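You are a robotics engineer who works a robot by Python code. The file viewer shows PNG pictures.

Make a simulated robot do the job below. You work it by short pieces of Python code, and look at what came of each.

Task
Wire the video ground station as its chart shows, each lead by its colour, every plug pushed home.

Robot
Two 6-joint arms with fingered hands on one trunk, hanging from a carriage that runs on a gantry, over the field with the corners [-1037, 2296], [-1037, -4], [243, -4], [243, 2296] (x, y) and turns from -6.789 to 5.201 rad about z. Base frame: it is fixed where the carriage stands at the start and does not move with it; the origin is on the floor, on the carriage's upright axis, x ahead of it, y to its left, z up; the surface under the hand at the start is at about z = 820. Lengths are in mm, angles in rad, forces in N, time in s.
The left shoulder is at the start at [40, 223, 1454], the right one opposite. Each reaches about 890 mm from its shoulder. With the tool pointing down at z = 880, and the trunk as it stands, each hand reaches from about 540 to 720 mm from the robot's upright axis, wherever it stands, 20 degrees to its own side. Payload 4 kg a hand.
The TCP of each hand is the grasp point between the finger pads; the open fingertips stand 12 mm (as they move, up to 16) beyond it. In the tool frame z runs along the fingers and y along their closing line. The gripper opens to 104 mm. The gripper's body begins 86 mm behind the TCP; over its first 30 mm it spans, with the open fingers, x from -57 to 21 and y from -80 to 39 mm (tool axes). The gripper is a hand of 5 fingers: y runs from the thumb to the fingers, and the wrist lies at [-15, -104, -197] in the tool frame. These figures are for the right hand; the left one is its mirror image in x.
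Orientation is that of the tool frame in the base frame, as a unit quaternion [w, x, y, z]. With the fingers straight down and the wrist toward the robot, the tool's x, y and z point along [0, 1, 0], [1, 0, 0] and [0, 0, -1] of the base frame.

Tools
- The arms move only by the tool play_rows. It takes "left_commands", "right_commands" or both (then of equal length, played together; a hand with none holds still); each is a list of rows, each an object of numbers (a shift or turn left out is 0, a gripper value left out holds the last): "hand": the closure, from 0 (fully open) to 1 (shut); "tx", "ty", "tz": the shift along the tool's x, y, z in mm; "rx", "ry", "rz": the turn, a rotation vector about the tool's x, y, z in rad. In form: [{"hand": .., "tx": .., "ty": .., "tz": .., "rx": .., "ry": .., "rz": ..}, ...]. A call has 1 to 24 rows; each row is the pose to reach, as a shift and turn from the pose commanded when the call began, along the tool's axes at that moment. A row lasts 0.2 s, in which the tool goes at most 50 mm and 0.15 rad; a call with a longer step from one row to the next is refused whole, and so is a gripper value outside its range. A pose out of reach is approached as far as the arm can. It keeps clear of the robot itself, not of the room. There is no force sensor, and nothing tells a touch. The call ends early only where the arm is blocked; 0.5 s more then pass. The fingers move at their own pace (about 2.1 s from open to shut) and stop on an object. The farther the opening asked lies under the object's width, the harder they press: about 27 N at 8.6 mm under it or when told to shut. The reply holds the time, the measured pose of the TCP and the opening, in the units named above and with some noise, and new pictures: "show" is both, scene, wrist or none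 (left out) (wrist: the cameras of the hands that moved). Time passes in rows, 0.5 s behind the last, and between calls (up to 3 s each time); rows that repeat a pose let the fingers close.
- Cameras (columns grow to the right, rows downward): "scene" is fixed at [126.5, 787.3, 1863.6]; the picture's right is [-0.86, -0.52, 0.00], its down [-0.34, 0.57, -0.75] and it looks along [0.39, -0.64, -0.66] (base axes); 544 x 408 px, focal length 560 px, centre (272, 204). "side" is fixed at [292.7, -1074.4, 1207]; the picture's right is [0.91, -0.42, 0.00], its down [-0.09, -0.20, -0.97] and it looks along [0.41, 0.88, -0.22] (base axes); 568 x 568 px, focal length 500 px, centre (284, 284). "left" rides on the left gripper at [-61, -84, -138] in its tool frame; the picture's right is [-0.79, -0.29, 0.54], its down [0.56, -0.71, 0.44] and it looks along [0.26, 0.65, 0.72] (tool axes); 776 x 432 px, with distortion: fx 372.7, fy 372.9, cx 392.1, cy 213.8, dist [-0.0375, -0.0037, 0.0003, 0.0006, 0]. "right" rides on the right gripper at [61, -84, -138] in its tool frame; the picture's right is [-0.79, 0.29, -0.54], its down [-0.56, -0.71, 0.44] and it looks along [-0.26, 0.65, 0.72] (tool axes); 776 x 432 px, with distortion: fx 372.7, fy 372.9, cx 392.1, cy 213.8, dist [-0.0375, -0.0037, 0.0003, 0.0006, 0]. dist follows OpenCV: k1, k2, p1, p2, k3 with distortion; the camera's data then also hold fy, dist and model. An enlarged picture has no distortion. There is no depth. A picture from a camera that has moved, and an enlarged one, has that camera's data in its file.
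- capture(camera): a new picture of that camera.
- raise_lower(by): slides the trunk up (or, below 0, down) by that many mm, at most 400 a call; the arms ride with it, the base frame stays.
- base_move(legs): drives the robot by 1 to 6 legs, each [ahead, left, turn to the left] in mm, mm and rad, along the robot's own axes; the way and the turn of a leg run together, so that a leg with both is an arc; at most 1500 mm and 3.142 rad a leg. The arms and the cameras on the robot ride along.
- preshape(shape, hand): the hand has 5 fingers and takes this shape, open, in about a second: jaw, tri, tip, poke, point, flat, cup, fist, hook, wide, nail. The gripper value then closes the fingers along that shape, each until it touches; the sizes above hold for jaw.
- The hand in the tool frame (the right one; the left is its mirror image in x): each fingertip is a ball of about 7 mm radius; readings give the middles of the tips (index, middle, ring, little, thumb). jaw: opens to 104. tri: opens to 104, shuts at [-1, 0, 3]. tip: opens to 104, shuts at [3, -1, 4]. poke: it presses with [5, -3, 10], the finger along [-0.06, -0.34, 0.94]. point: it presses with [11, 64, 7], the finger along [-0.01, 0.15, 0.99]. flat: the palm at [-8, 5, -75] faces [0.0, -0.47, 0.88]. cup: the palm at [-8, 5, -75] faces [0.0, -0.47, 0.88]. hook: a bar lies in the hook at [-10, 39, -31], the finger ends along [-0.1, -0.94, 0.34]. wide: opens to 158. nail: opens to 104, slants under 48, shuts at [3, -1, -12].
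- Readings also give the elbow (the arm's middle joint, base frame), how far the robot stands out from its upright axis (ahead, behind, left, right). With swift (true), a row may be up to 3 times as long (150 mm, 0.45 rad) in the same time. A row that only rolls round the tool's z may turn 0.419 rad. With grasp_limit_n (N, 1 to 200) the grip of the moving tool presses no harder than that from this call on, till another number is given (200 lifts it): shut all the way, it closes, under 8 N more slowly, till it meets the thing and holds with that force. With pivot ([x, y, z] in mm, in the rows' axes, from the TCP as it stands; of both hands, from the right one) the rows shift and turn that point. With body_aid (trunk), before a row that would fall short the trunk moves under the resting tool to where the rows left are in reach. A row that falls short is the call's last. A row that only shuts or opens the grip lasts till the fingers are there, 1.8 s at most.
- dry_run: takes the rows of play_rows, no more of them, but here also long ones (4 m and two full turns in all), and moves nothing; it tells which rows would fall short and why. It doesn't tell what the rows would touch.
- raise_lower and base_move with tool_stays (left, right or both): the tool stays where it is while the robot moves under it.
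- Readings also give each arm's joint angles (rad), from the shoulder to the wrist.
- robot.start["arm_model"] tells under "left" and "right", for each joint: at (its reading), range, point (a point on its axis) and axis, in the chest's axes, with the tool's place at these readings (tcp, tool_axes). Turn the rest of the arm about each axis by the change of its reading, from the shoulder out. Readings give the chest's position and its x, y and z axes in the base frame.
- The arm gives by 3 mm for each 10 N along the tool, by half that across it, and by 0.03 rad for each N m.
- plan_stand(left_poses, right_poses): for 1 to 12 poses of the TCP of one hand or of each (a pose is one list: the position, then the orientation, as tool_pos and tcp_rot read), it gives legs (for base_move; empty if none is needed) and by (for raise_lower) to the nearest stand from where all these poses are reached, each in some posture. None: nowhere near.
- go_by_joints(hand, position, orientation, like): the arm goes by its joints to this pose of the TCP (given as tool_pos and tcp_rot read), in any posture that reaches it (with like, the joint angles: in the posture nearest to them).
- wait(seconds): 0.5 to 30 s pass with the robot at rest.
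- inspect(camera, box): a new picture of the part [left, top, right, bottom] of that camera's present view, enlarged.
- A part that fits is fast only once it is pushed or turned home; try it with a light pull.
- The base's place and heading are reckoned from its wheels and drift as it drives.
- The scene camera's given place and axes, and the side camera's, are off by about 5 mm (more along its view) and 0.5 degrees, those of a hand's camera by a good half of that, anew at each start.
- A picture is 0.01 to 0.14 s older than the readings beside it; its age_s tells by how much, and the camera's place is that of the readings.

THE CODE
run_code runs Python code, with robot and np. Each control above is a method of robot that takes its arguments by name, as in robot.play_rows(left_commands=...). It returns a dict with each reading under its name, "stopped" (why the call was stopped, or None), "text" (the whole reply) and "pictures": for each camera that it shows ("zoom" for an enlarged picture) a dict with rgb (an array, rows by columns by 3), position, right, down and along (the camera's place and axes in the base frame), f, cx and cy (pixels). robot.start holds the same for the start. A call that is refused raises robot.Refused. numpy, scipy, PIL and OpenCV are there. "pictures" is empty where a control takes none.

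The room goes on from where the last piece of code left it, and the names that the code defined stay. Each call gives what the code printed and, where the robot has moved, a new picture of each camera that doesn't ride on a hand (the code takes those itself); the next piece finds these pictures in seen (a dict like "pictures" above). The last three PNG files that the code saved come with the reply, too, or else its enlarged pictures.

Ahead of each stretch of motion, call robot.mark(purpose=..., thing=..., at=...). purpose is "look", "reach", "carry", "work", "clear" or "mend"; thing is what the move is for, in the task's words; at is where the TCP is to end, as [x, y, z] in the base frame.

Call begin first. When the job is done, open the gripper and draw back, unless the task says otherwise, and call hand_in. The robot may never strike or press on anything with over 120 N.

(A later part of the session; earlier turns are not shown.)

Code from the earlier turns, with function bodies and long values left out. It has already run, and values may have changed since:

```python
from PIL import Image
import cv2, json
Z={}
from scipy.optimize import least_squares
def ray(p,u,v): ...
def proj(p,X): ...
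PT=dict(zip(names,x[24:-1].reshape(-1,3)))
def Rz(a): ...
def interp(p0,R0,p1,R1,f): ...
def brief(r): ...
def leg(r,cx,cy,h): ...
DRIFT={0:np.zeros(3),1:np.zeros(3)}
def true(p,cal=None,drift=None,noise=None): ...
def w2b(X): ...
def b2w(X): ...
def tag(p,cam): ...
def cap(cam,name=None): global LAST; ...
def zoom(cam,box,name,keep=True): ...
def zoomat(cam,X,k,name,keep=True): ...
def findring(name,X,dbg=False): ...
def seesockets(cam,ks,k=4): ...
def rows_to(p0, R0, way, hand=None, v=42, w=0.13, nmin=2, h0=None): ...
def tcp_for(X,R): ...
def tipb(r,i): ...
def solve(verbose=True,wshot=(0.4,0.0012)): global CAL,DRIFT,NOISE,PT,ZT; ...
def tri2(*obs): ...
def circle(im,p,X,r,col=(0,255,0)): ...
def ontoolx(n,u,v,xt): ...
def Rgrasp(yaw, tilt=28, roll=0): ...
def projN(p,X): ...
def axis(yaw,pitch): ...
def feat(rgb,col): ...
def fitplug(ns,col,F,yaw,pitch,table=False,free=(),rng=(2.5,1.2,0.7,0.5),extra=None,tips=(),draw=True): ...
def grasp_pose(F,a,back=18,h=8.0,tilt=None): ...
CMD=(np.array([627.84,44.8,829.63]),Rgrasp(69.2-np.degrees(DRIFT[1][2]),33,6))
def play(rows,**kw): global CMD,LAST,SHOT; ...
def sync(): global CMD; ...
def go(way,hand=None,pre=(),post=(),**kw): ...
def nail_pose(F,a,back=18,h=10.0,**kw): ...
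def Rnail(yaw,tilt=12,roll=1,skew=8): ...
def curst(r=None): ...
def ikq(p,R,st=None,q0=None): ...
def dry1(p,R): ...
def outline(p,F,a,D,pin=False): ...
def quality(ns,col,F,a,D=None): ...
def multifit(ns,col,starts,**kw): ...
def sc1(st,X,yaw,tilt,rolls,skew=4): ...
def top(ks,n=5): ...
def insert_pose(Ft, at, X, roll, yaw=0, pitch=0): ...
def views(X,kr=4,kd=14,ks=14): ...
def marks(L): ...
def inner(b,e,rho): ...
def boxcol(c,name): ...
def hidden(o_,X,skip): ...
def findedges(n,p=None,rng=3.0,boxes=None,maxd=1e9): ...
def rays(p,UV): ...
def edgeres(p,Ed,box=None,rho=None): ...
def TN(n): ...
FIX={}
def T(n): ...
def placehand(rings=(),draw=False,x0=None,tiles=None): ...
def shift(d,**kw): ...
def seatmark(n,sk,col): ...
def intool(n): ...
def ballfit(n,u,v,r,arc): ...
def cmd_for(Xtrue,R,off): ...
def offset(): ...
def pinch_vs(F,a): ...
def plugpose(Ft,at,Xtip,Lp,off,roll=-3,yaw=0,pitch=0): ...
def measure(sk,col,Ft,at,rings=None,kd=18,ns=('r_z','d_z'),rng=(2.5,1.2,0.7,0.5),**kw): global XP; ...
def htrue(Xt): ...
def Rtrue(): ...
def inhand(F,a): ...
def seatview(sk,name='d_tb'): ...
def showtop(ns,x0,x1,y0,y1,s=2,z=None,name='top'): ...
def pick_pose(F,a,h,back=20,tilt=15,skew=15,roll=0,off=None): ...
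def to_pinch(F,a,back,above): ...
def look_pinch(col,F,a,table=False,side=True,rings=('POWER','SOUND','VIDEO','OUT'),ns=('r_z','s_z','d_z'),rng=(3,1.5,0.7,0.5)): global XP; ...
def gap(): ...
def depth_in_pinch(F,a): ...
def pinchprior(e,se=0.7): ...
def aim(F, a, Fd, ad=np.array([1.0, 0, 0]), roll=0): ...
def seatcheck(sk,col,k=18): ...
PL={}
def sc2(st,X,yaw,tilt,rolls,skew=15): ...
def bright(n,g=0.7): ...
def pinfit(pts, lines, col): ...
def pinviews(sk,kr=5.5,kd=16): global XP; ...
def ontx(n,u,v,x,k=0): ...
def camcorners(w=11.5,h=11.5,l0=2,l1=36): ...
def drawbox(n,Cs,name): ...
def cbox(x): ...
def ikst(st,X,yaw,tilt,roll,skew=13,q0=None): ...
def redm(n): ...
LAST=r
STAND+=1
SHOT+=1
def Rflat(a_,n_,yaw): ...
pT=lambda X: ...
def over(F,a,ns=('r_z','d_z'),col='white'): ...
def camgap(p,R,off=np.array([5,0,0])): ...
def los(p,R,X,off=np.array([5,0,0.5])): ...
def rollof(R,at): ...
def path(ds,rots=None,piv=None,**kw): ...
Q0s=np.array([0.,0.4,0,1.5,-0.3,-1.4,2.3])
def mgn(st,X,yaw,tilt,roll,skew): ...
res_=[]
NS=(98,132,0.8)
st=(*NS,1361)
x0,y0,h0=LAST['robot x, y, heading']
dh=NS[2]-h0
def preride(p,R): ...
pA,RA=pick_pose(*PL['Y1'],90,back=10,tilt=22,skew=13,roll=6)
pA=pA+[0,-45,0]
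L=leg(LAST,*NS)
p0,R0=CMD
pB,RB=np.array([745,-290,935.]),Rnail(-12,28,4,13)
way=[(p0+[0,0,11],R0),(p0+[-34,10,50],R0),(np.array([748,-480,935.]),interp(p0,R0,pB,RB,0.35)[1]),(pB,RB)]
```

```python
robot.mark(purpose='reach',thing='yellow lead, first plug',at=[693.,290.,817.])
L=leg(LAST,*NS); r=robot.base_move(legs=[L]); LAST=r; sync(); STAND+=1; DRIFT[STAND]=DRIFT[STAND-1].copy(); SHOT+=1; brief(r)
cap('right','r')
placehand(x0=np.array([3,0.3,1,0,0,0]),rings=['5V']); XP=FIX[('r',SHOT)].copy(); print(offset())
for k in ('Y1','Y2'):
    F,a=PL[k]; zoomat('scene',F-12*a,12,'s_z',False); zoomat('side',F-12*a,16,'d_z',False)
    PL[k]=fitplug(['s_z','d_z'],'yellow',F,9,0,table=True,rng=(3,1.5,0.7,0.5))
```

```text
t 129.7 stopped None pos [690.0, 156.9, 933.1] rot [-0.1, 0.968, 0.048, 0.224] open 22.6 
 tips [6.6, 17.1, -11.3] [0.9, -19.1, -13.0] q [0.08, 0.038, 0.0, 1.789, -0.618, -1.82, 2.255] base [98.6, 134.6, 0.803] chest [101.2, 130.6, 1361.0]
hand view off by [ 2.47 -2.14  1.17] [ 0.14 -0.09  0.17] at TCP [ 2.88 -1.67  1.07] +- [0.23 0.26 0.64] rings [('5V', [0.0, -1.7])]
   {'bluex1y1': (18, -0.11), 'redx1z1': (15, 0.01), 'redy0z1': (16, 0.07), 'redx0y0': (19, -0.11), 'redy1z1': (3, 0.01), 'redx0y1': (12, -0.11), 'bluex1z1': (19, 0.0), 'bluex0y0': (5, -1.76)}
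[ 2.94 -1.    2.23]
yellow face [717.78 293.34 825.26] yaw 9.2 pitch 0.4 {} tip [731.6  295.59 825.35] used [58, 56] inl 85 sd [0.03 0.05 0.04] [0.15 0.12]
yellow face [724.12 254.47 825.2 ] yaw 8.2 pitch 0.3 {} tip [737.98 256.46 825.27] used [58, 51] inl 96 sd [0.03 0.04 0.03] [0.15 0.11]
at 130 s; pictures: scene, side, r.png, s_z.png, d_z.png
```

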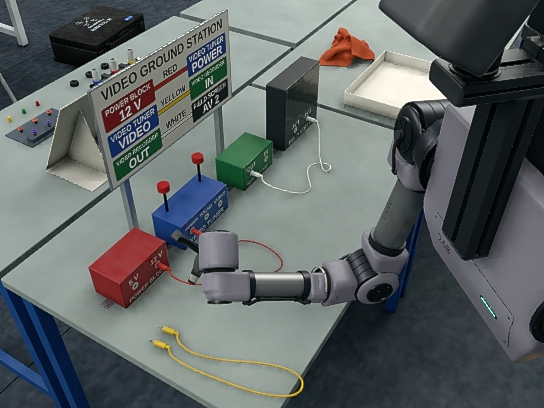

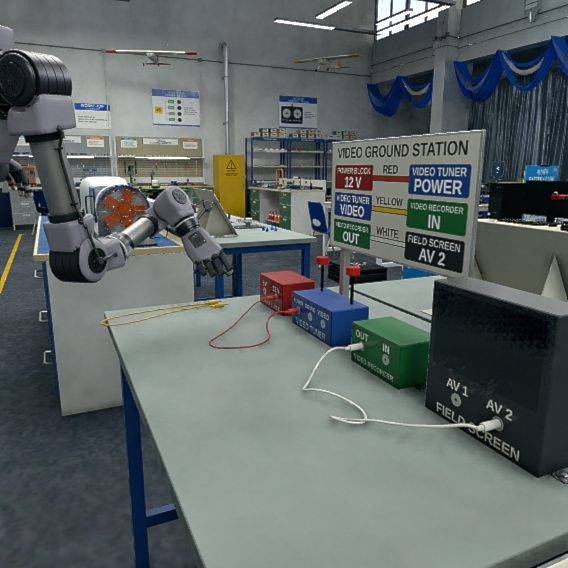

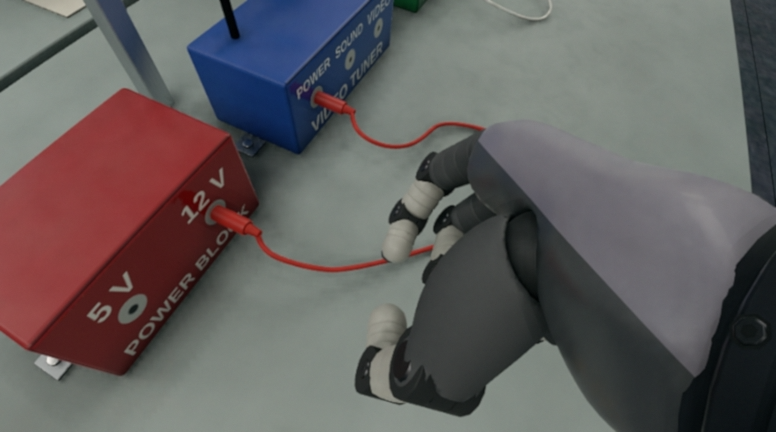

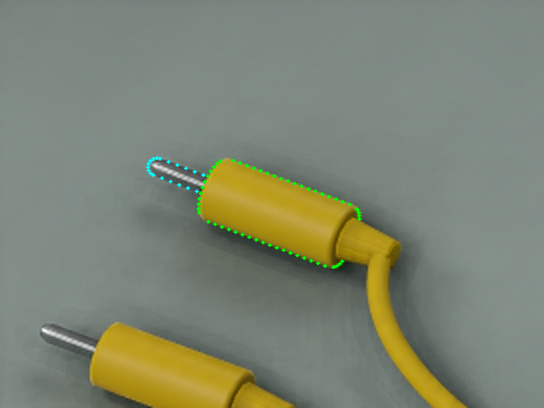

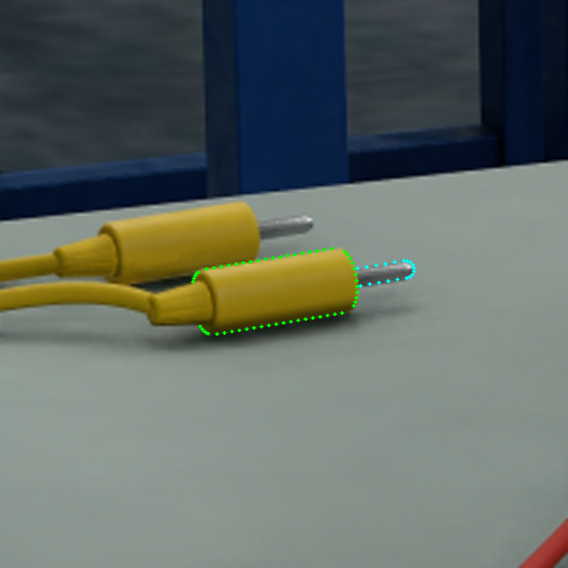

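```python
F,a=PL['Y1']; a=a*[1,1,0]/np.linalg.norm(a[:2]); F=np.r_[F[:2],825.7]
OFF=np.array([3.6,-0.8,1.8])
p1,R1=pick_pose(F,a,27,back=21,tilt=20,skew=14,roll=0.5); print(p1,ikq(p1,R1))
p0,R0=CMD
r=go([(p1+[-4,-22,38],interp(p0,R0,p1,R1,0.8)[1]),(p1,R1)],hand=0.835,v=36)
placehand(x0=XP,rings=[]); XP=FIX[('r',SHOT)].copy(); print('offset',offset())
zoomat('right',F-14*a+[0,-16,0],2.8,'r_z',False); zoomat('side',F-20*a+[0,-20,12],14,'d_z',False); bright('d_z')
F3,a3=fitplug(['r_z'],'yellow',F,9,0,table=True,rng=(4,2,1,0.5)); pinch_vs(F3,a3); pinch_vs(F,a)
```

```text
[696.64 292.58 833.67] (array([ 0.53, -0.13,  0.  ,  0.83, -0.67, -1.69,  2.69]), np.float64(2.9473754205328562e-05), np.float64(0.26758078245495254), array([ 239.48, -177.02, -278.23]))
6 rows
t 132.0 stopped None pos [697.5, 293.0, 835.3] rot [-0.04, 0.984, -0.041, 0.171] open 15.6 
 tips [6.8, 14.1, -12.6] [0.6, -17.4, -12.4] q [0.524, -0.131, 0.0, 0.852, -0.672, -1.691, 2.677] base [98.4, 134.8, 0.803] chest [101.2, 130.6, 1361.0]
 measured - commanded [0.86 0.42 1.63] [ 0.07 -0.21  0.06]
hand view off by [ 0.58  0.53 -0.  ] [ 0.01 -0.02  0.04] at TCP [ 0.66  0.56 -0.02] +- [1.02 0.89 3.02] rings []
   {'redx1y1': (1, -0.0), 'redx0y0': (1, 0.01)}
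offset [3.74 0.36 1.25]
yellow face [715.13 293.85 825.82] yaw 8.7 pitch -0.0 {} tip [728.97 295.97 825.82] used [44] inl 39 sd [0.04 0.06 0.1 ] [0.19 0.17]
pinch: behind face 18.2, above axis 20.5, left of axis 0.1
pinch: behind face 20.7, above axis 20.6, left of axis 1.1
at 132 s; pictures: scene, side, d_z.png, r_z.png
```

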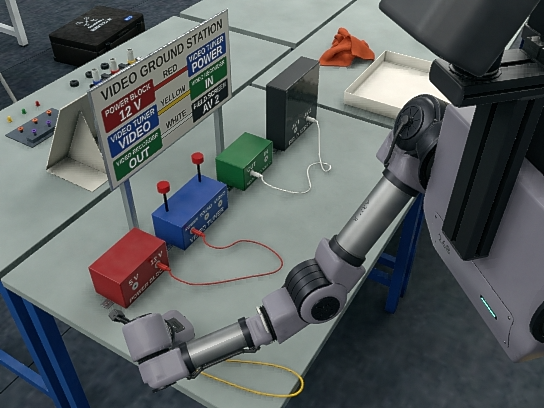

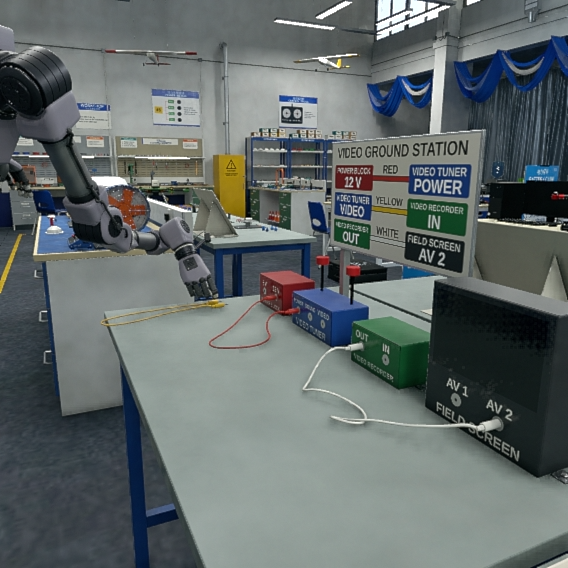

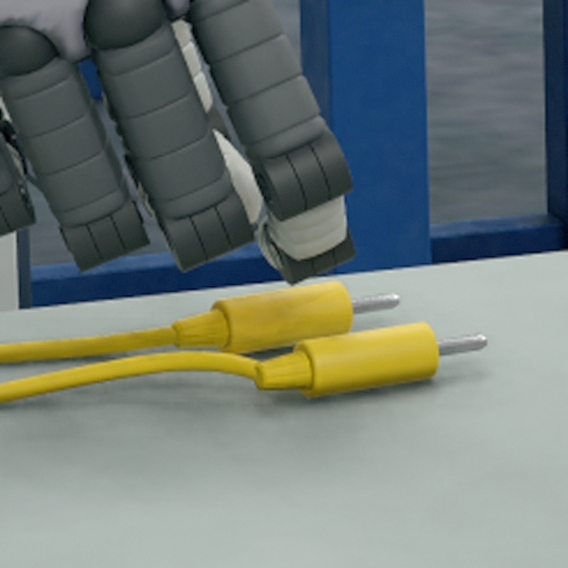

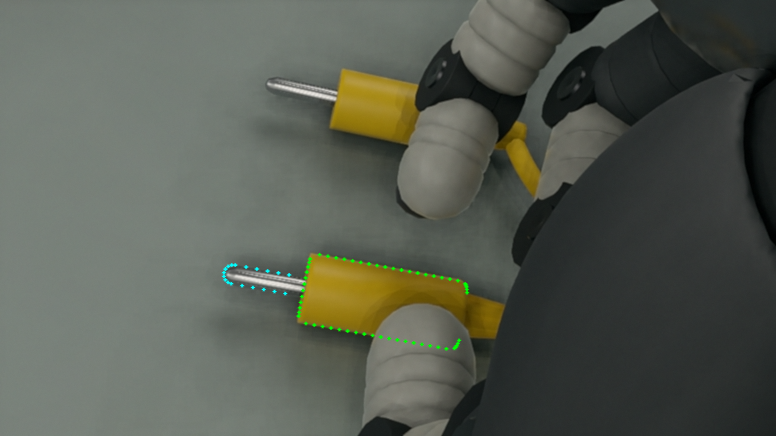

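```python
Fb,ab=PL['Y2']; Fb=np.r_[Fb[:2],825.7]; ab=ab*[1,1,0]
obs=[(F+12.6*a,(234,274)),(F,(303,289)),(Fb+12.6*ab,(275,85)),(Fb,(336,98))]
def f(x): return np.concatenate([(proj(true(Z['r_z'],noise=x),X)-q)/1.0 for X,q in obs]+[x[:3]/4,x[3:]/0.004])
s=least_squares(f,np.zeros(6),x_scale=[1,1,1,.003,.003,.003]); print(s.x[:3],np.degrees(s.x[3:]),s.fun.round(1)); FIX[('r',SHOT)]=s.x; XP=s.x.copy()
F3,a3=fitplug(['r_z'],'yellow',F,9,0,table=True,rng=(2,1,0.5),draw=False); pinch_vs(F3,a3); print(offset())
for x in (14.5,15.5,16.5):
    t=ontx('r_z',438,76,x); t[0]-=8; X=htrue(t); d=X-Fb; print(t.round(1),'DIP vs Y2: fwd %.1f left %.1f up %.1f'%(d@ab,d@[-ab[1],ab[0],0],d[2]),proj(T('d_z'),X).round(0))
```

```text
[3.37 0.45 1.47] [0.05 0.01 0.06] [-1.3  0.9  1.3 -1.6 -1.1  0.1  1.2  0.7  0.8  0.1  0.4  0.2  0.   0.3]
yellow face [717.82 293.39 825.85] yaw 9.3 pitch -0.0 {} tip [731.64 295.65 825.84] used [44] inl 40 sd [0.05 0.06 0.1 ] [0.18 0.17]
pinch: behind face 18.0, above axis 21.9, left of axis 0.7
[6.49 0.37 2.68]
[  6.5  30.2 -19.3] DIP vs Y2: fwd -21.9 left 12.2 up 28.1 [301. 217.]
[  7.5  27.8 -22. ] DIP vs Y2: fwd -21.4 left 14.3 up 31.2 [298. 200.]
[  8.5  25.4 -24.7] DIP vs Y2: fwd -21.0 left 16.4 up 34.3 [295. 183.]
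at 132 s; pictures: none, as the robot has not moved
```

```python
d=to_pinch(F3,a3,21,0.0)+0.8*np.array([-a3[1],a3[0],0]); print(d)
r=shift(d,v=7,hand=0.835,post=[0.835,1.0],grasp_limit_n=6)
FIX[('r',SHOT)]=XP.copy()
zoomat('right',F-14*a+[0,-16,0],2.8,'r_z',False); zoomat('side',F-20*a+[0,-20,8],14,'d_z',False); bright('d_z'); zoom('right',[0,0,259,145],'rt0',False)
F4,a4=fitplug(['r_z'],'yellow',F3,9,0,table=True,rng=(3,2,1,0.5)); inhand(F4,a4)
```

```text
[ -2.97  -0.38 -21.9 ]
6 rows
t 133.8 stopped None pos [695.8, 292.5, 814.0] rot [-0.039, 0.983, -0.039, 0.173] open 12.3 
 tips [6.5, 10.8, -12.7] [1.2, -13.4, -13.9] q [0.532, -0.131, 0.0, 0.766, -0.668, -1.632, 2.726] base [98.4, 134.8, 0.803] chest [101.5, 130.6, 1361.0]
 measured - commanded [2.13 0.3  2.23] [-0.09 -0.45  0.25]
yellow face [717.03 295.26 825.85] yaw 10.5 pitch -0.0 {} tip [730.79 297.82 825.84] used [50] inl 36 sd [0.04 0.06 0.1 ] [0.18 0.17]
 in hand: face [20.24 -2.68 -5.5 ] tilt 20.5 skew -14.9; pinch: behind face 20.9, above axis -0.9, left of axis -0.9
at 134 s; pictures: scene, side, d_z.png, r_z.png
```

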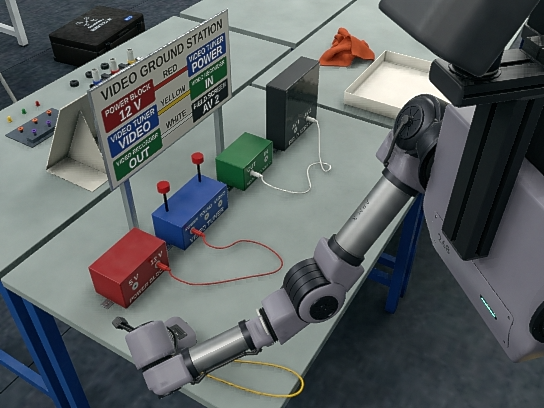

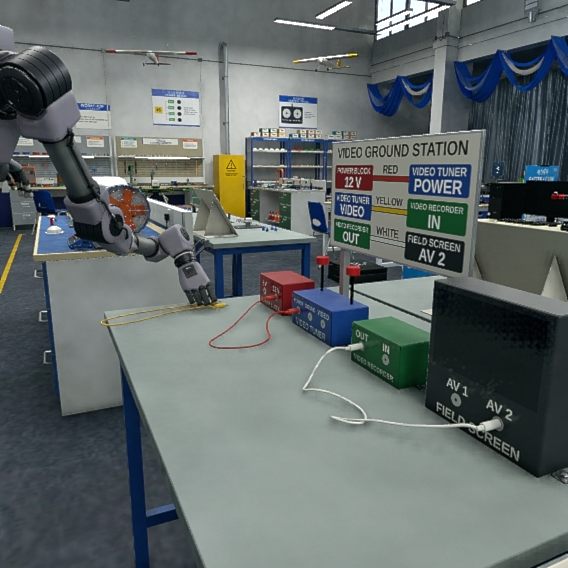

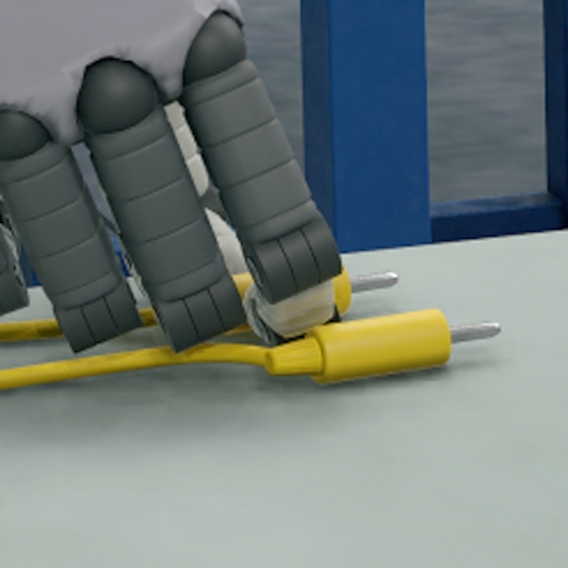

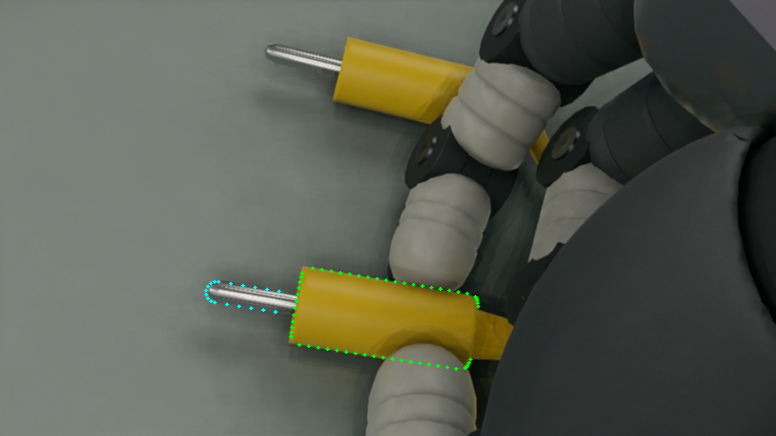

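```python
S=PT['VIDEO']
robot.mark(purpose='carry',thing='yellow lead, first plug to VIDEO TUNER VIDEO',at=[792.,-128.,858.])
r=go([(CMD[0]+[0,0,2.5],CMD[1]),(CMD[0]+[0,0,12],CMD[1])],v=5,nmin=3,hand=1.0,grasp_limit_n=6)
r=play([{'hand':1.0}],grasp_limit_n=18)
FIX[('r',SHOT)]=XP.copy(); zoom('right',[0,0,259,145],'rt0',False)
Ft,at=np.array([19.5,-3,-3.5]),axis(np.radians(-15),np.radians(20))
F0=htrue(Ft); a0=Rtrue()@at
zoomat('right',F0-10*a0,4,'r_z',False); zoomat('side',F0-10*a0,16,'d_z',False)
F4,a4=fitplug(['r_z'],'yellow',F0,np.degrees(np.arctan2(a0[1],a0[0])),0,rng=(3,2,1,0.5)); inhand(F4,a4); over(F4,a4,('d_z',),'yellow')
```

```text
3 rows
t 135.0 stopped None pos [692.7, 291.1, 824.3] rot [-0.04, 0.984, -0.04, 0.171] open 7.8 
 tips [6.8, 9.6, -11.0] [-0.1, -12.2, -13.1] q [0.518, -0.134, 0.0, 0.824, -0.672, -1.665, 2.7] base [98.4, 134.8, 0.803] chest [101.1, 130.6, 1361.0]
 measured - commanded [-0.97 -1.1   0.53] [ 0.05 -0.21  0.17]
t 135.7 stopped None pos [693.0, 291.0, 824.3] rot [-0.04, 0.983, -0.04, 0.172] open 7.7 
 tips [6.2, 9.6, -12.2] [0.8, -12.4, -13.6] q [0.518, -0.133, 0.0, 0.822, -0.672, -1.665, 2.7] base [98.4, 134.8, 0.803] chest [101.2, 130.6, 1361.0]
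 measured - commanded [-0.67 -1.2   0.53] [ 0.05 -0.34  0.16]
yellow face [713.87 296.24 834.57] yaw 12.3 pitch -3.8 {} tip [727.52 299.22 833.63] used [46] inl 33 sd [0.08 0.24 0.53] [0.49 1.11]
 in hand: face [18.33 -2.68 -2.62] tilt 24.2 skew -16.9; pinch: behind face 20.3, above axis 1.2, left of axis -0.8
at 136 s; pictures: scene, side, r_z.png, d_z.png
```

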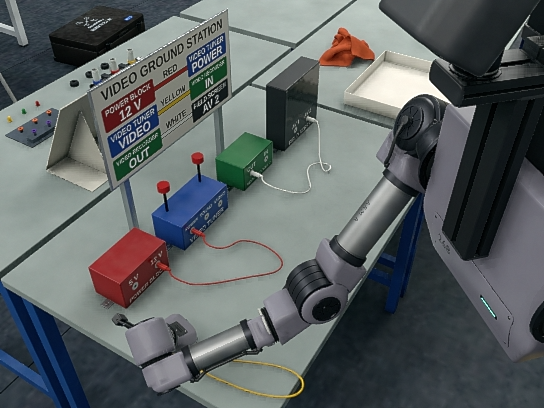

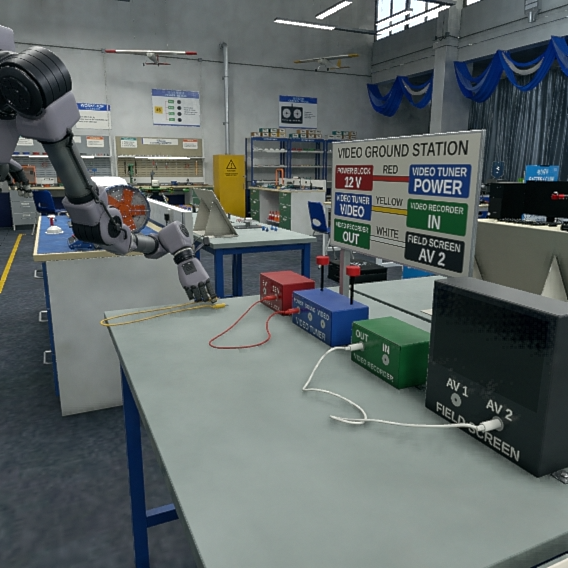

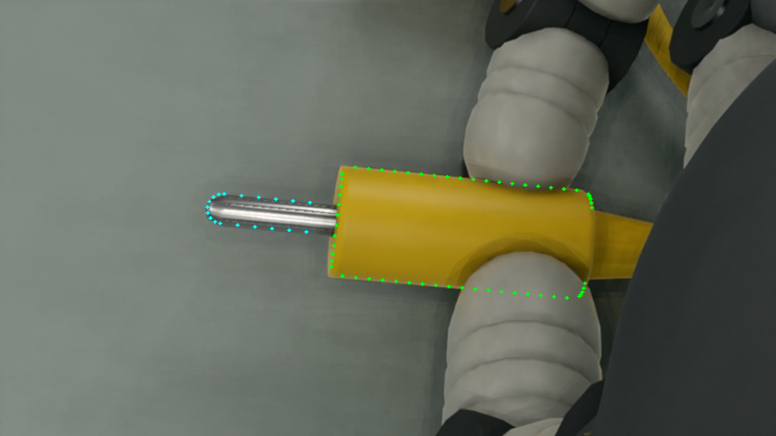

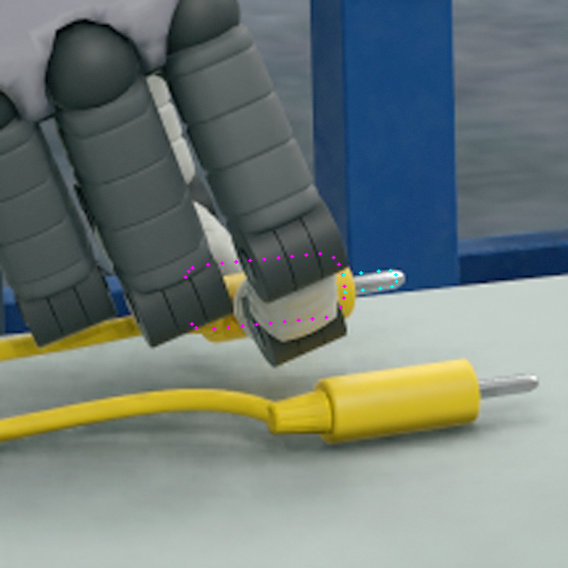

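```python
Ft,at=np.array([18.5,-2.5,-2.3]),axis(np.radians(-16.5),np.radians(19))
off=np.array([5.2,-0.3,1.3])
way=[(CMD[0]+[-2,-3,28],CMD[1]),plugpose(Ft,at,[738,240,908],14,off,roll=3,yaw=14,pitch=7),plugpose(Ft,at,[765,70,922],14,off,roll=4,yaw=12,pitch=9),
     plugpose(Ft,at,[788,-75,905],14,off,roll=0,yaw=6,pitch=5),plugpose(Ft,at,S+[-28,3,4],14,off,roll=-3),plugpose(Ft,at,S-[9,0,0],14,off,roll=-3)]
for p,R in way: q,e,mg,el=ikq(p,R); print(p.round(0),q.round(2),round(mg,2))
r=go(way,hand=1.0,v=34,w=0.1,grasp_limit_n=18)
cap('right','r'); XP=np.array([3.5,-1.5,1,0,0,0])
Fh,ah,Ft,at=measure('VIDEO','yellow',Ft,at,rng=(3.5,2,1,0.5))
```

```text
[692. 289. 852.] [ 0.5  -0.14  0.    0.94 -0.69 -1.75  2.64] 0.26
[704. 233. 895.] [ 0.34 -0.09  0.    1.29 -0.77 -1.79  2.49] 0.22
[731.  65. 908.] [ 0.03  0.28  0.    1.69 -0.41 -1.85  2.49] 0.15
[753. -78. 893.] [-0.19  0.65  0.    1.68 -0.01 -1.83  2.7 ] 0.18
[ 771. -125.  858.] [-0.09  0.65  0.    1.4   0.02 -1.77  2.66] 0.23
[ 790. -128.  854.] [-0.02  0.65  0.    1.3  -0.   -1.72  2.62] 0.28
16 rows
t 139.4 stopped None pos [791.5, -128.7, 855.6] rot [0.048, 0.975, -0.131, 0.175] open 6.0 
 tips [7.5, 7.6, -11.9] [-1.2, -11.5, -14.2] q [-0.031, 0.658, 0.0, 1.307, 0.012, -1.724, 2.632] base [98.4, 134.8, 0.803] chest [101.2, 130.6, 1361.0]
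 measured - commanded [ 1.03 -0.95  1.57] [ 0.1  -0.21 -0.23]
hand view off by [2.55 0.42 3.17] [ 0.22 -0.08  0.29] at TCP [3.19 0.83 2.81] +- [0.34 0.5  0.66] rings []
   {'greenx1z1': (4, 0.04), 'bluex1z1': (4, 0.0), 'bluey0z1': (5, -0.05), 'bluex0y0': (6, -0.97), 'greenx1y1': (9, -0.05)}
yellow face [ 809.85 -128.13  863.01] yaw 0.2 pitch -5.5 {} tip [ 823.79 -128.08  861.68] used [41, 10] inl 30 sd [0.05 0.04 0.09] [0.01 0.26]
TIP - SOCKET [-11.22  -0.72  -2.16] FACE - SOCKET [-25.15  -0.77  -0.83]
 in hand: face [16.76 -1.24 -0.16] tilt 24.7 skew -17.4; pinch: behind face 19.6, above axis 3.9, left of axis 0.9
at 139 s; pictures: scene, side, r.png, r_z.png, d_z.png
```

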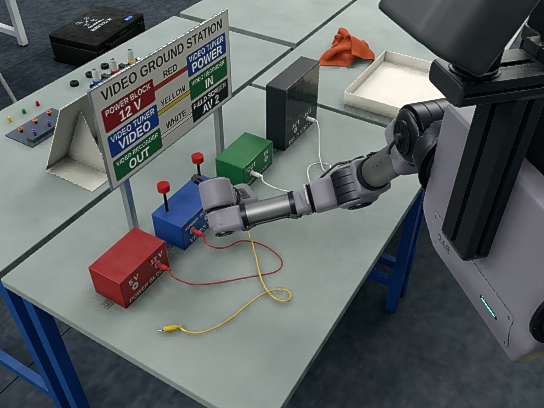

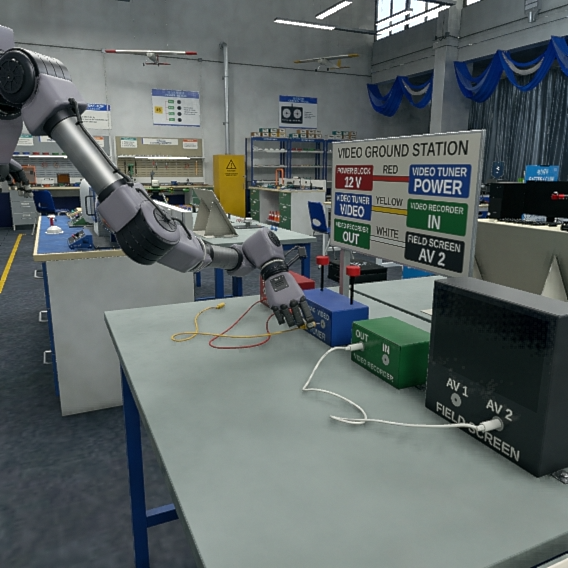

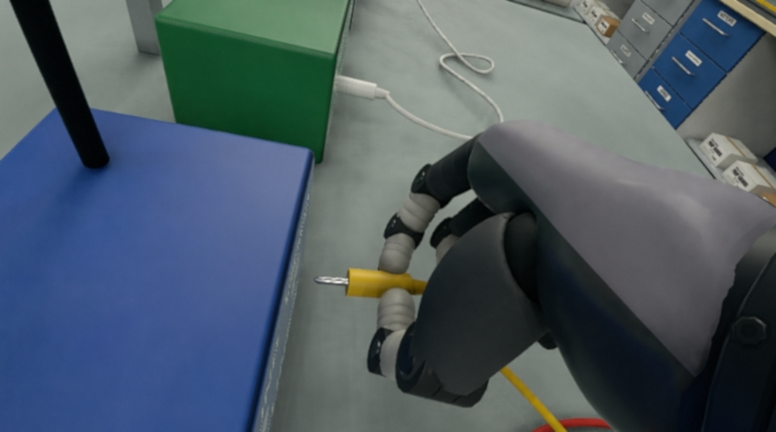

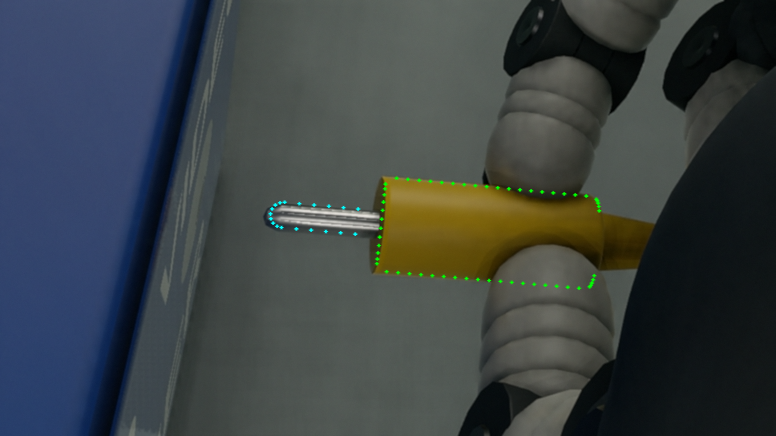

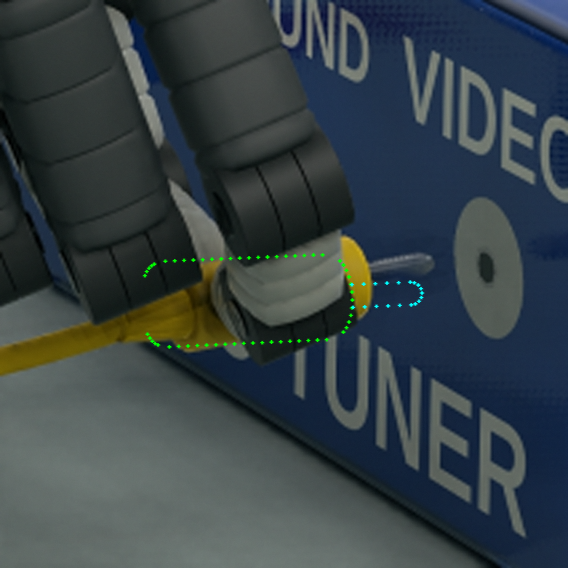

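```python
pinviews('VIDEO',kr=5,kd=20)
```

```text
hand view off by [2.53 0.43 3.09] [ 0.21 -0.11  0.28] at TCP [3.22 0.82 2.73] +- [0.35 0.5  0.66] rings []
   {'greenx1z1': (4, 0.03), 'bluex1z1': (4, 0.0), 'bluey0z1': (5, -0.05), 'bluex0y0': (5, -0.68), 'greenx1y1': (8, -0.06)}
r_p ring [115.8 186.7] expected ball [261.2 212.1] face [399.4 224.5] boot end [810.6 261.4]
d_p ring [407.4 266.6] expected ball [330.5 293.5] face [253.7 296.8] boot end [ 13.6 307.3]
expected tip - socket [-11.19  -0.73  -2.23] axis [ 1.    0.   -0.09]
at 139 s; pictures: r_p.png, d_p.png
```

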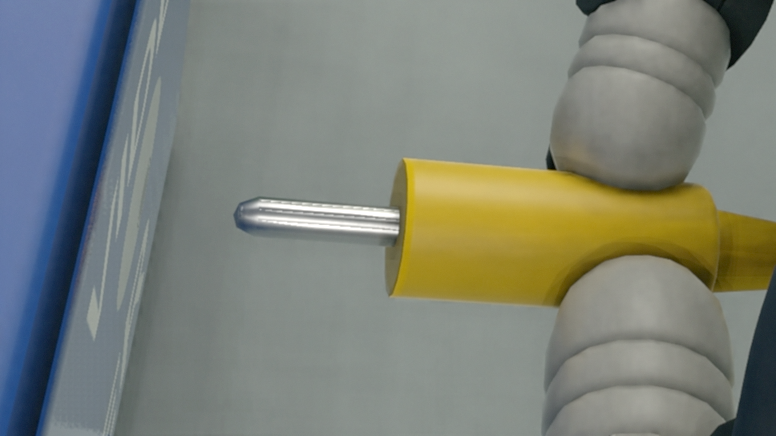

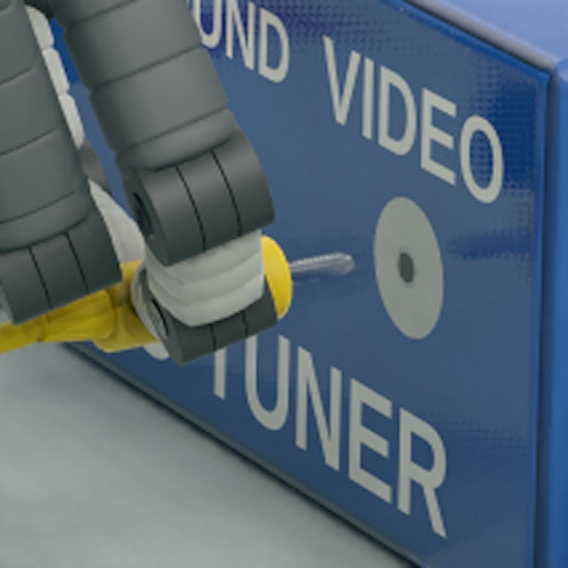

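```python
Fh,ah=pinfit([('r_p',253,215,12.4),('r_p',400,227,0),('d_p',343,264,12.4)],[('r_p',770,254),('d_p',130,306),('d_p',50,322),('d_p',296,272)],'yellow'); Ft,at=inhand(Fh,ah)
over(Fh,ah,('r_p','d_p'),'yellow')
```

```text
face [ 811.06 -126.82  864.76] yaw 4.8 pitch 1.0 residuals [ 0.7 -0.   1.5  0.4 -2.6 -0.3 -0.2 -0.  -0.1  0.6] TIP - SOCKET [-10.     1.72   1.16]
 in hand: face [18.16 -2.75 -1.65] tilt 17.6 skew -21.2; pinch: behind face 20.2, above axis 4.3, left of axis 1.2
at 139 s; pictures: r_p.png, d_p.png
```

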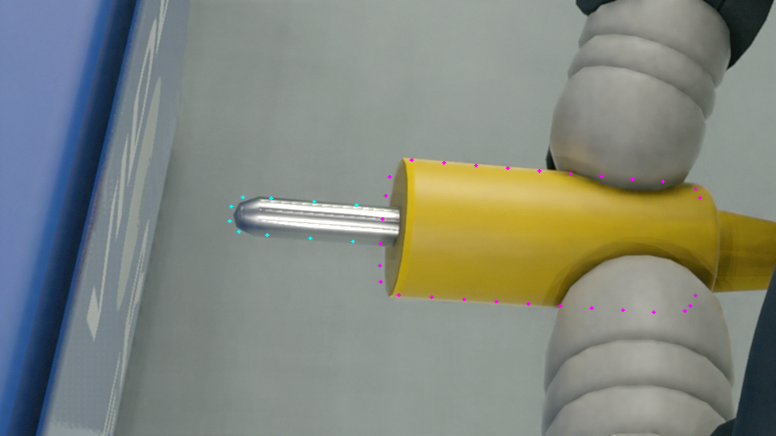

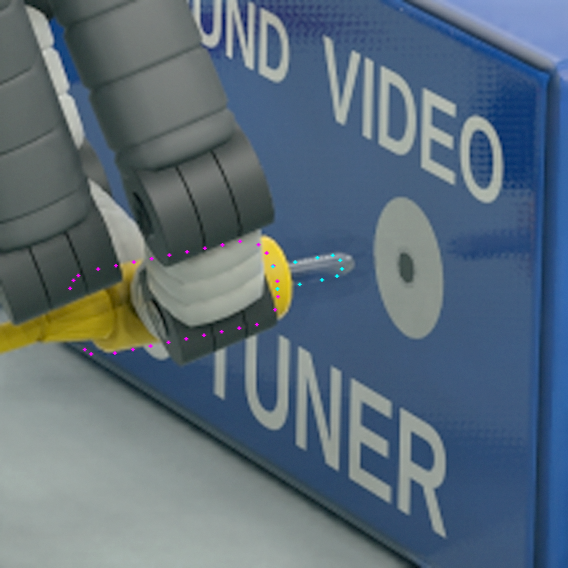

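```python
def ringfix(n,u,v,sk):
    global XP
    x=FIX[('r',SHOT)].copy()
    def f(d): return np.r_[(proj(true(Z[n],noise=x+np.r_[d,0,0,0]),PT[sk])-[u,v]),d*0.01]
    d=least_squares(f,np.zeros(3)).x; FIX[('r',SHOT)]=x+np.r_[d,0,0,0]; XP=FIX[('r',SHOT)].copy(); print('moved by',d,'now',XP[:3])
def ringdraw(n,sk):
    im=np.array(Image.open(n+'.png').convert('RGB'))
    for t in np.linspace(0,6.283,40):
        q=proj(T(n),PT[sk]+10.1*np.array([0,np.cos(t),np.sin(t)])); cv2.circle(im,(int(q[0]*8),int(q[1]*8)),8,(255,0,0),-1,cv2.LINE_AA,3)
    Image.fromarray(im).save(n+'.png')
ringfix('r_p',138.5,194,'VIDEO')
Fh,ah=pinfit([('r_p',253,215,12.4),('r_p',400,227,0),('d_p',343,264,12.4)],[('r_p',770,254),('d_p',130,306),('d_p',50,322),('d_p',296,272)],'yellow'); Ft,at=inhand(Fh,ah)
over(Fh,ah,('r_p','d_p'),'yellow'); ringdraw('r_p','VIDEO'); ringdraw('d_p','VIDEO')
```

```text
moved by [ 2.02 -0.24  0.27] now [4.54 0.18 3.37]
face [ 812.47 -127.14  864.96] yaw 4.9 pitch 1.0 residuals [-0.2 -0.2  0.7  0.3 -0.6 -0.3 -0.2 -0.  -0.1  0.6] TIP - SOCKET [-8.59  1.41  1.36]
 in hand: face [17.6  -2.52 -1.77] tilt 17.6 skew -21.2; pinch: behind face 19.6, above axis 4.4, left of axis 1.2
at 139 s; pictures: r_p.png, d_p.png
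```

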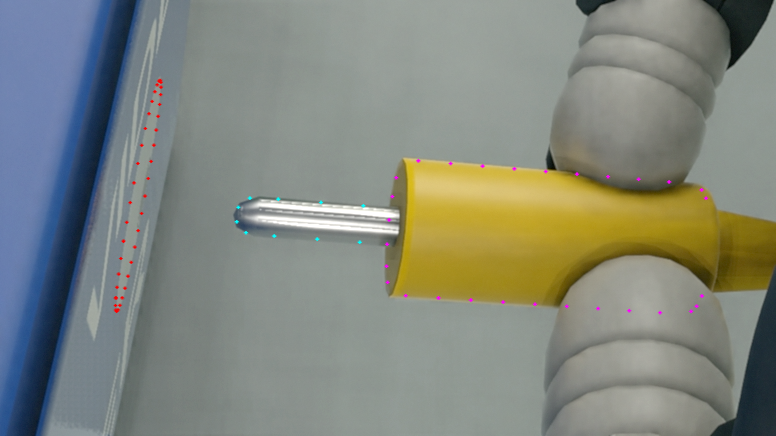

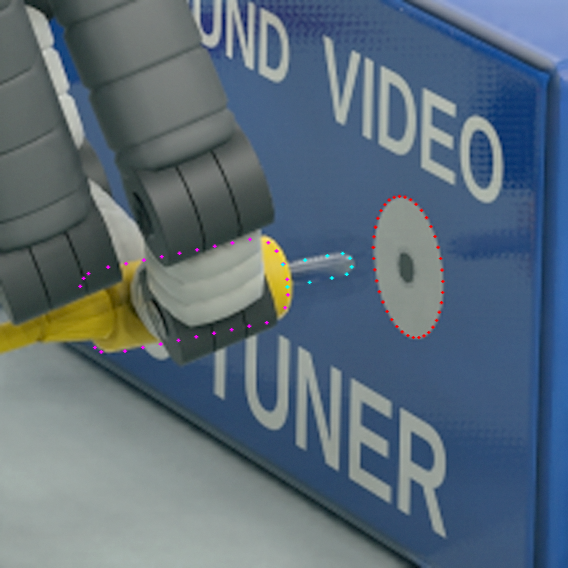

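```python
XPb=XP.copy()
p1,R1=aim(Fh,ah,S-[14+3,0.1,0]); print(ikq(p1,R1))
r=go([(p1,R1)],hand=1.0,v=5,w=0.04,nmin=3,grasp_limit_n=20)
pinviews('VIDEO',kr=5,kd=20); ringdraw('r_p','VIDEO')
```

```text
(array([ 0.07,  0.63,  0.  ,  1.2 , -0.  , -1.75,  2.63]), np.float64(5.208464337754181e-05), np.float64(0.2523302187428662), array([  88.81, -425.77, -275.36]))
3 rows
t 140.5 stopped None pos [796.4, -126.2, 853.1] rot [0.058, 0.97, -0.171, 0.163] open 6.0 
 tips [7.5, 7.6, -11.9] [0.1, -11.3, -12.9] q [0.059, 0.637, 0.0, 1.203, 0.005, -1.758, 2.635] base [98.4, 134.8, 0.803] chest [101.2, 130.6, 1361.0]
 measured - commanded [ 0.34  0.52 -0.08] [-0.07 -0.01 -0.18]
hand view off by [4.71 0.21 0.16] [ 0.1  -0.03  0.13] at TCP [ 4.98  0.37 -0.  ] +- [0.94 1.07 1.13] rings []
   {'bluex1z1': (4, -0.0), 'bluey0z1': (4, -0.01), 'greenx1z1': (4, 0.02), 'greenx1y1': (9, 0.01)}
r_p ring [222.8 190.9] expected ball [281.  205.2] face [422.3 215.9] boot end [826.  246.4]
d_p ring [407.4 266.6] expected ball [376.9 288.6] face [299.8 299.4] boot end [ 59.2 333.1]
expected tip - socket [-3.56 -0.48 -2.45] axis [ 1. -0. -0.]
at 140 s; pictures: scene, side, d_p.png, r_p.png
```

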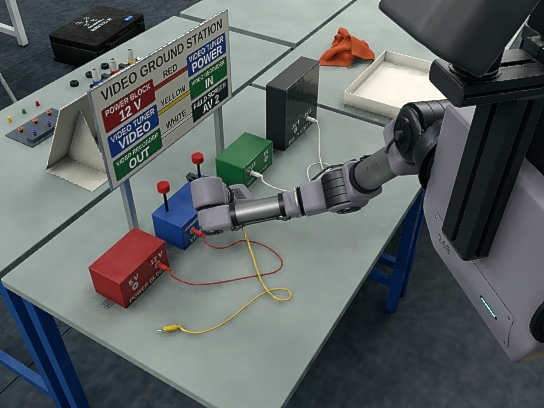

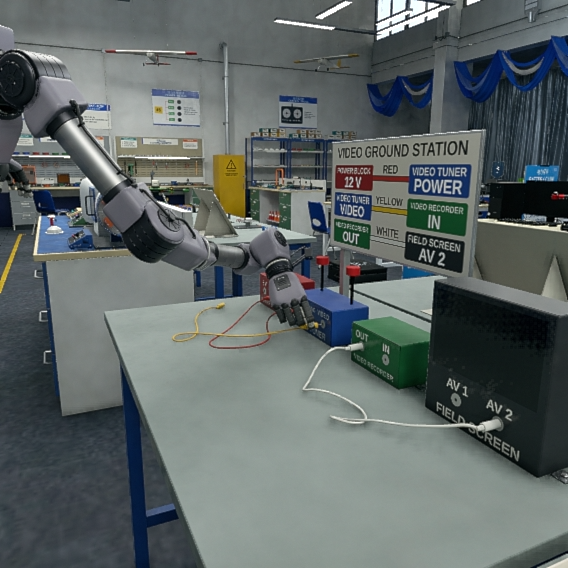

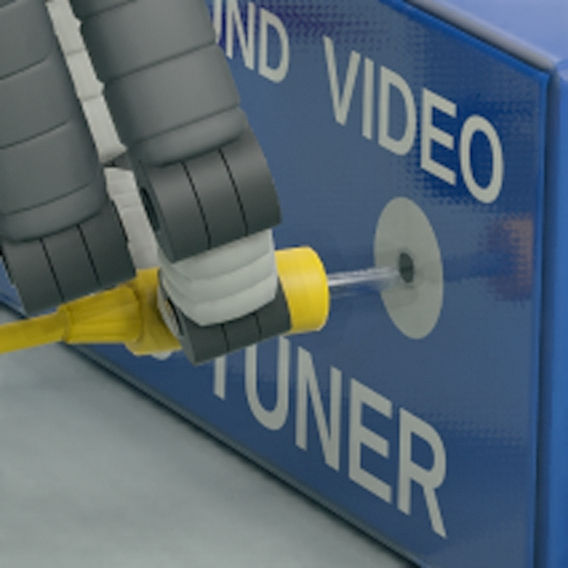

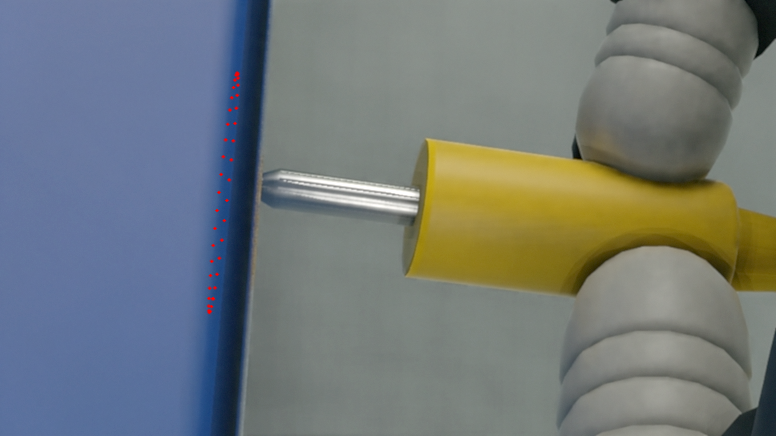

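```python
def matchplace(prev,marks_,hw=14):
    global XP
    cap('right','r2'); pA=T(prev); out=[]
    for it in range(2):
        pB=T('r2'); out=[]
        for (u,v,k,c) in marks_:   # pixel in the earlier picture, plane X[k]=c
            o_,d=ray(pA,u,v); X=o_+d*(c-o_[k])/d[k]; e=[i for i in range(3) if i!=k]; sc=np.linalg.norm(X-o_)/pA['f']/4
            g=np.arange(-hw*4,hw*4+1)*sc; G=np.zeros((len(g),len(g),3))+X; G[...,e[0]]+=g[None,:]; G[...,e[1]]+=g[:,None]
            def samp(p):
                Q=G-p['position']; cc=Q@np.array([p['right'],p['down'],p['along']]).T; a_,b_=cc[...,0]/cc[...,2],cc[...,1]/cc[...,2]
                r2=a_*a_+b_*b_; kk=1+p['dist'][0]*r2+p['dist'][1]*r2*r2
                return cv2.remap(p['rgb'].astype('f4'),(p['cx']+p['f']*a_*kk).astype('f4'),(p['cy']+p['f']*b_*kk).astype('f4'),cv2.INTER_CUBIC)
            A_,B_=samp(pA),samp(pB); m=24; Rm=cv2.matchTemplate(B_,A_[m:-m,m:-m],cv2.TM_CCOEFF_NORMED); j,i=np.unravel_index(Rm.argmax(),Rm.shape)
            Xb=X.copy(); Xb[e[0]]+=(i-m)*sc; Xb[e[1]]+=(j-m)*sc; out.append((X,proj(pB,Xb),Rm.max()))
        def f(x): return np.concatenate([(proj(true(Z['r2'],noise=x),X)-q)/0.4 for X,q,w in out]+[(x[:3]-XP[:3])/3,(x[3:]-XP[3:])/0.004])
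        s=least_squares(f,FIX[('r',SHOT)],x_scale=[1,1,1,.003,.003,.003],loss='soft_l1'); FIX[('r',SHOT)]=s.x
    C=np.linalg.inv(s.jac.T@s.jac); print('placed',s.x[:3],np.degrees(s.x[3:]),np.sqrt(np.diag(C))[:3],'res',s.fun[:2*len(out)].round(1),[round(float(w),2) for _,_,w in out]); XP=s.x.copy()
XP=XPb.copy(); FIX[('r',SHOT)]=XPb.copy()
MK=[(312,152,2,903),(97,162,2,904),(62,110,2,904),(376,92,2,864),(338,54,2,903),(160,20,2,903),(478,62,2,825)]
matchplace('r',MK)
im=Z['d_p']['rgb'][215:335,290:450].astype('f4'); im=np.clip((im-np.percentile(im,1))/(np.percentile(im,99.5)-np.percentile(im,1))*255,0,255).astype('u1')
Image.fromarray(cv2.resize(im,None,fx=5,fy=5,interpolation=cv2.INTER_CUBIC)).save('d_e.png')
Fh,ah=pinfit([('r_p',276,187,12.4),('r_p',418,208,0),('d_p',386,277,12.4)],[('r_p',770,252),('d_p',150,312),('d_p',70,323),('d_p',335,283)],'yellow'); Ft,at=inhand(Fh,ah)
over(Fh,ah,('r_p','d_p'),'yellow')
```

```text
placed [4.13 1.65 4.02] [ 0.52 -0.01  0.55] [0.59 0.38 0.85] res [  5.1  -0.5   0.2  -0.8 -26.6   1.1  -1.9  -0.2  -0.8   2.6   3.2   0.    0.4  -0.4] [0.69, 0.99, 0.94, 0.99, 0.97, 0.96, 0.91]
face [ 818.04 -127.52  862.83] yaw -2.5 pitch 1.0 residuals [ 0.2 -0.5  0.7  0.8 -1.  -0.3 -0.4 -0.3  0.1  0.7] TIP - SOCKET [-2.98 -0.76 -0.76]
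 in hand: face [18.12 -0.91  0.49] tilt 16.8 skew -18.1; pinch: behind face 20.2, above axis 6.7, left of axis 2.3
at 140 s; pictures: d_e.png, r_p.png, d_p.png
```

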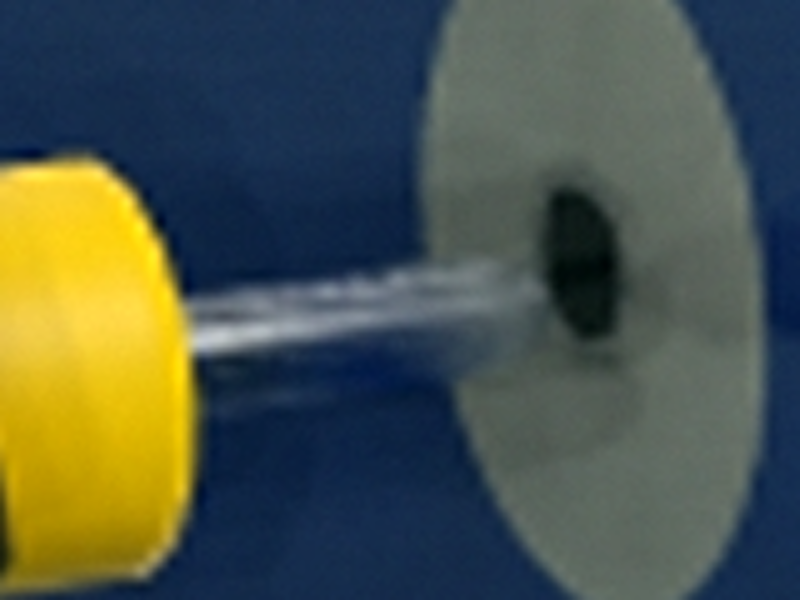

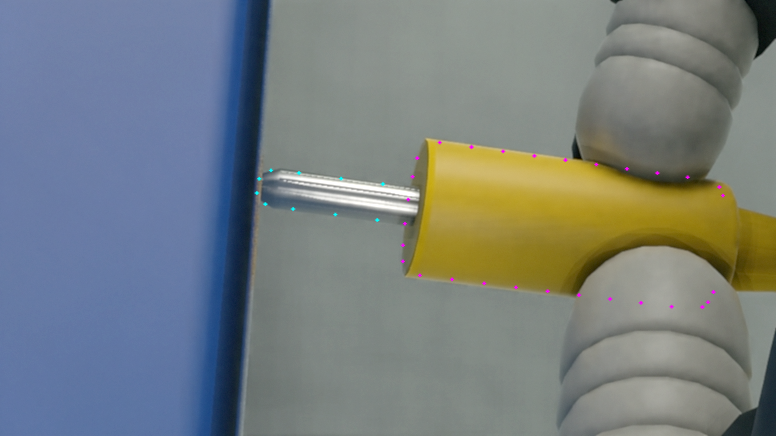

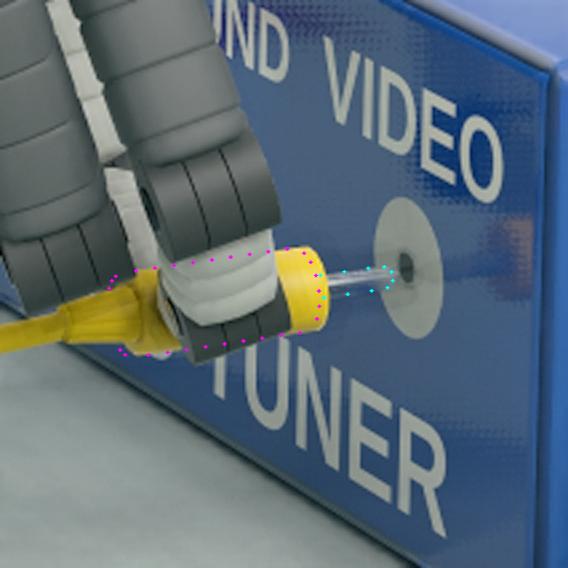

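```python
robot.mark(purpose='work',thing='yellow plug pushed home in VIDEO TUNER VIDEO',at=[float(v) for v in CMD[0]+[21,1,1]])
piv=Ft+14*at
ds=[(0.8,.9,.7),(3.2,.9,.7),(5.8,.9,.8),(8.4,1.1,1.1),(11,1.3,1.4),(13.6,1.5,1.7),(16.2,1.7,1.9),(18.5,1.8,2.0)]
r=path(ds,rots=[(0,0,1.5)]*len(ds),piv=piv,grasp_limit_n=20)
seatview('VIDEO'); zoomat('right',S-[16,0,0],4,'r_g',False); bright('r_g')
```

```text
t 142.4 stopped None pos [810.8, -126.2, 853.3] rot [0.057, 0.972, -0.159, 0.162] open 5.5 
 tips [6.5, 8.9, -11.7] [-1.4, -10.0, -13.9] q [0.113, 0.632, 0.0, 1.131, -0.024, -1.716, 2.588] base [98.3, 134.8, 0.803] chest [100.3, 131.3, 1361.2]
 measured - commanded [-3.63 -0.49 -1.88] [-0.15  0.2  -0.3 ]
at 142 s; pictures: scene, side, d_tb.png, r_g.png
```

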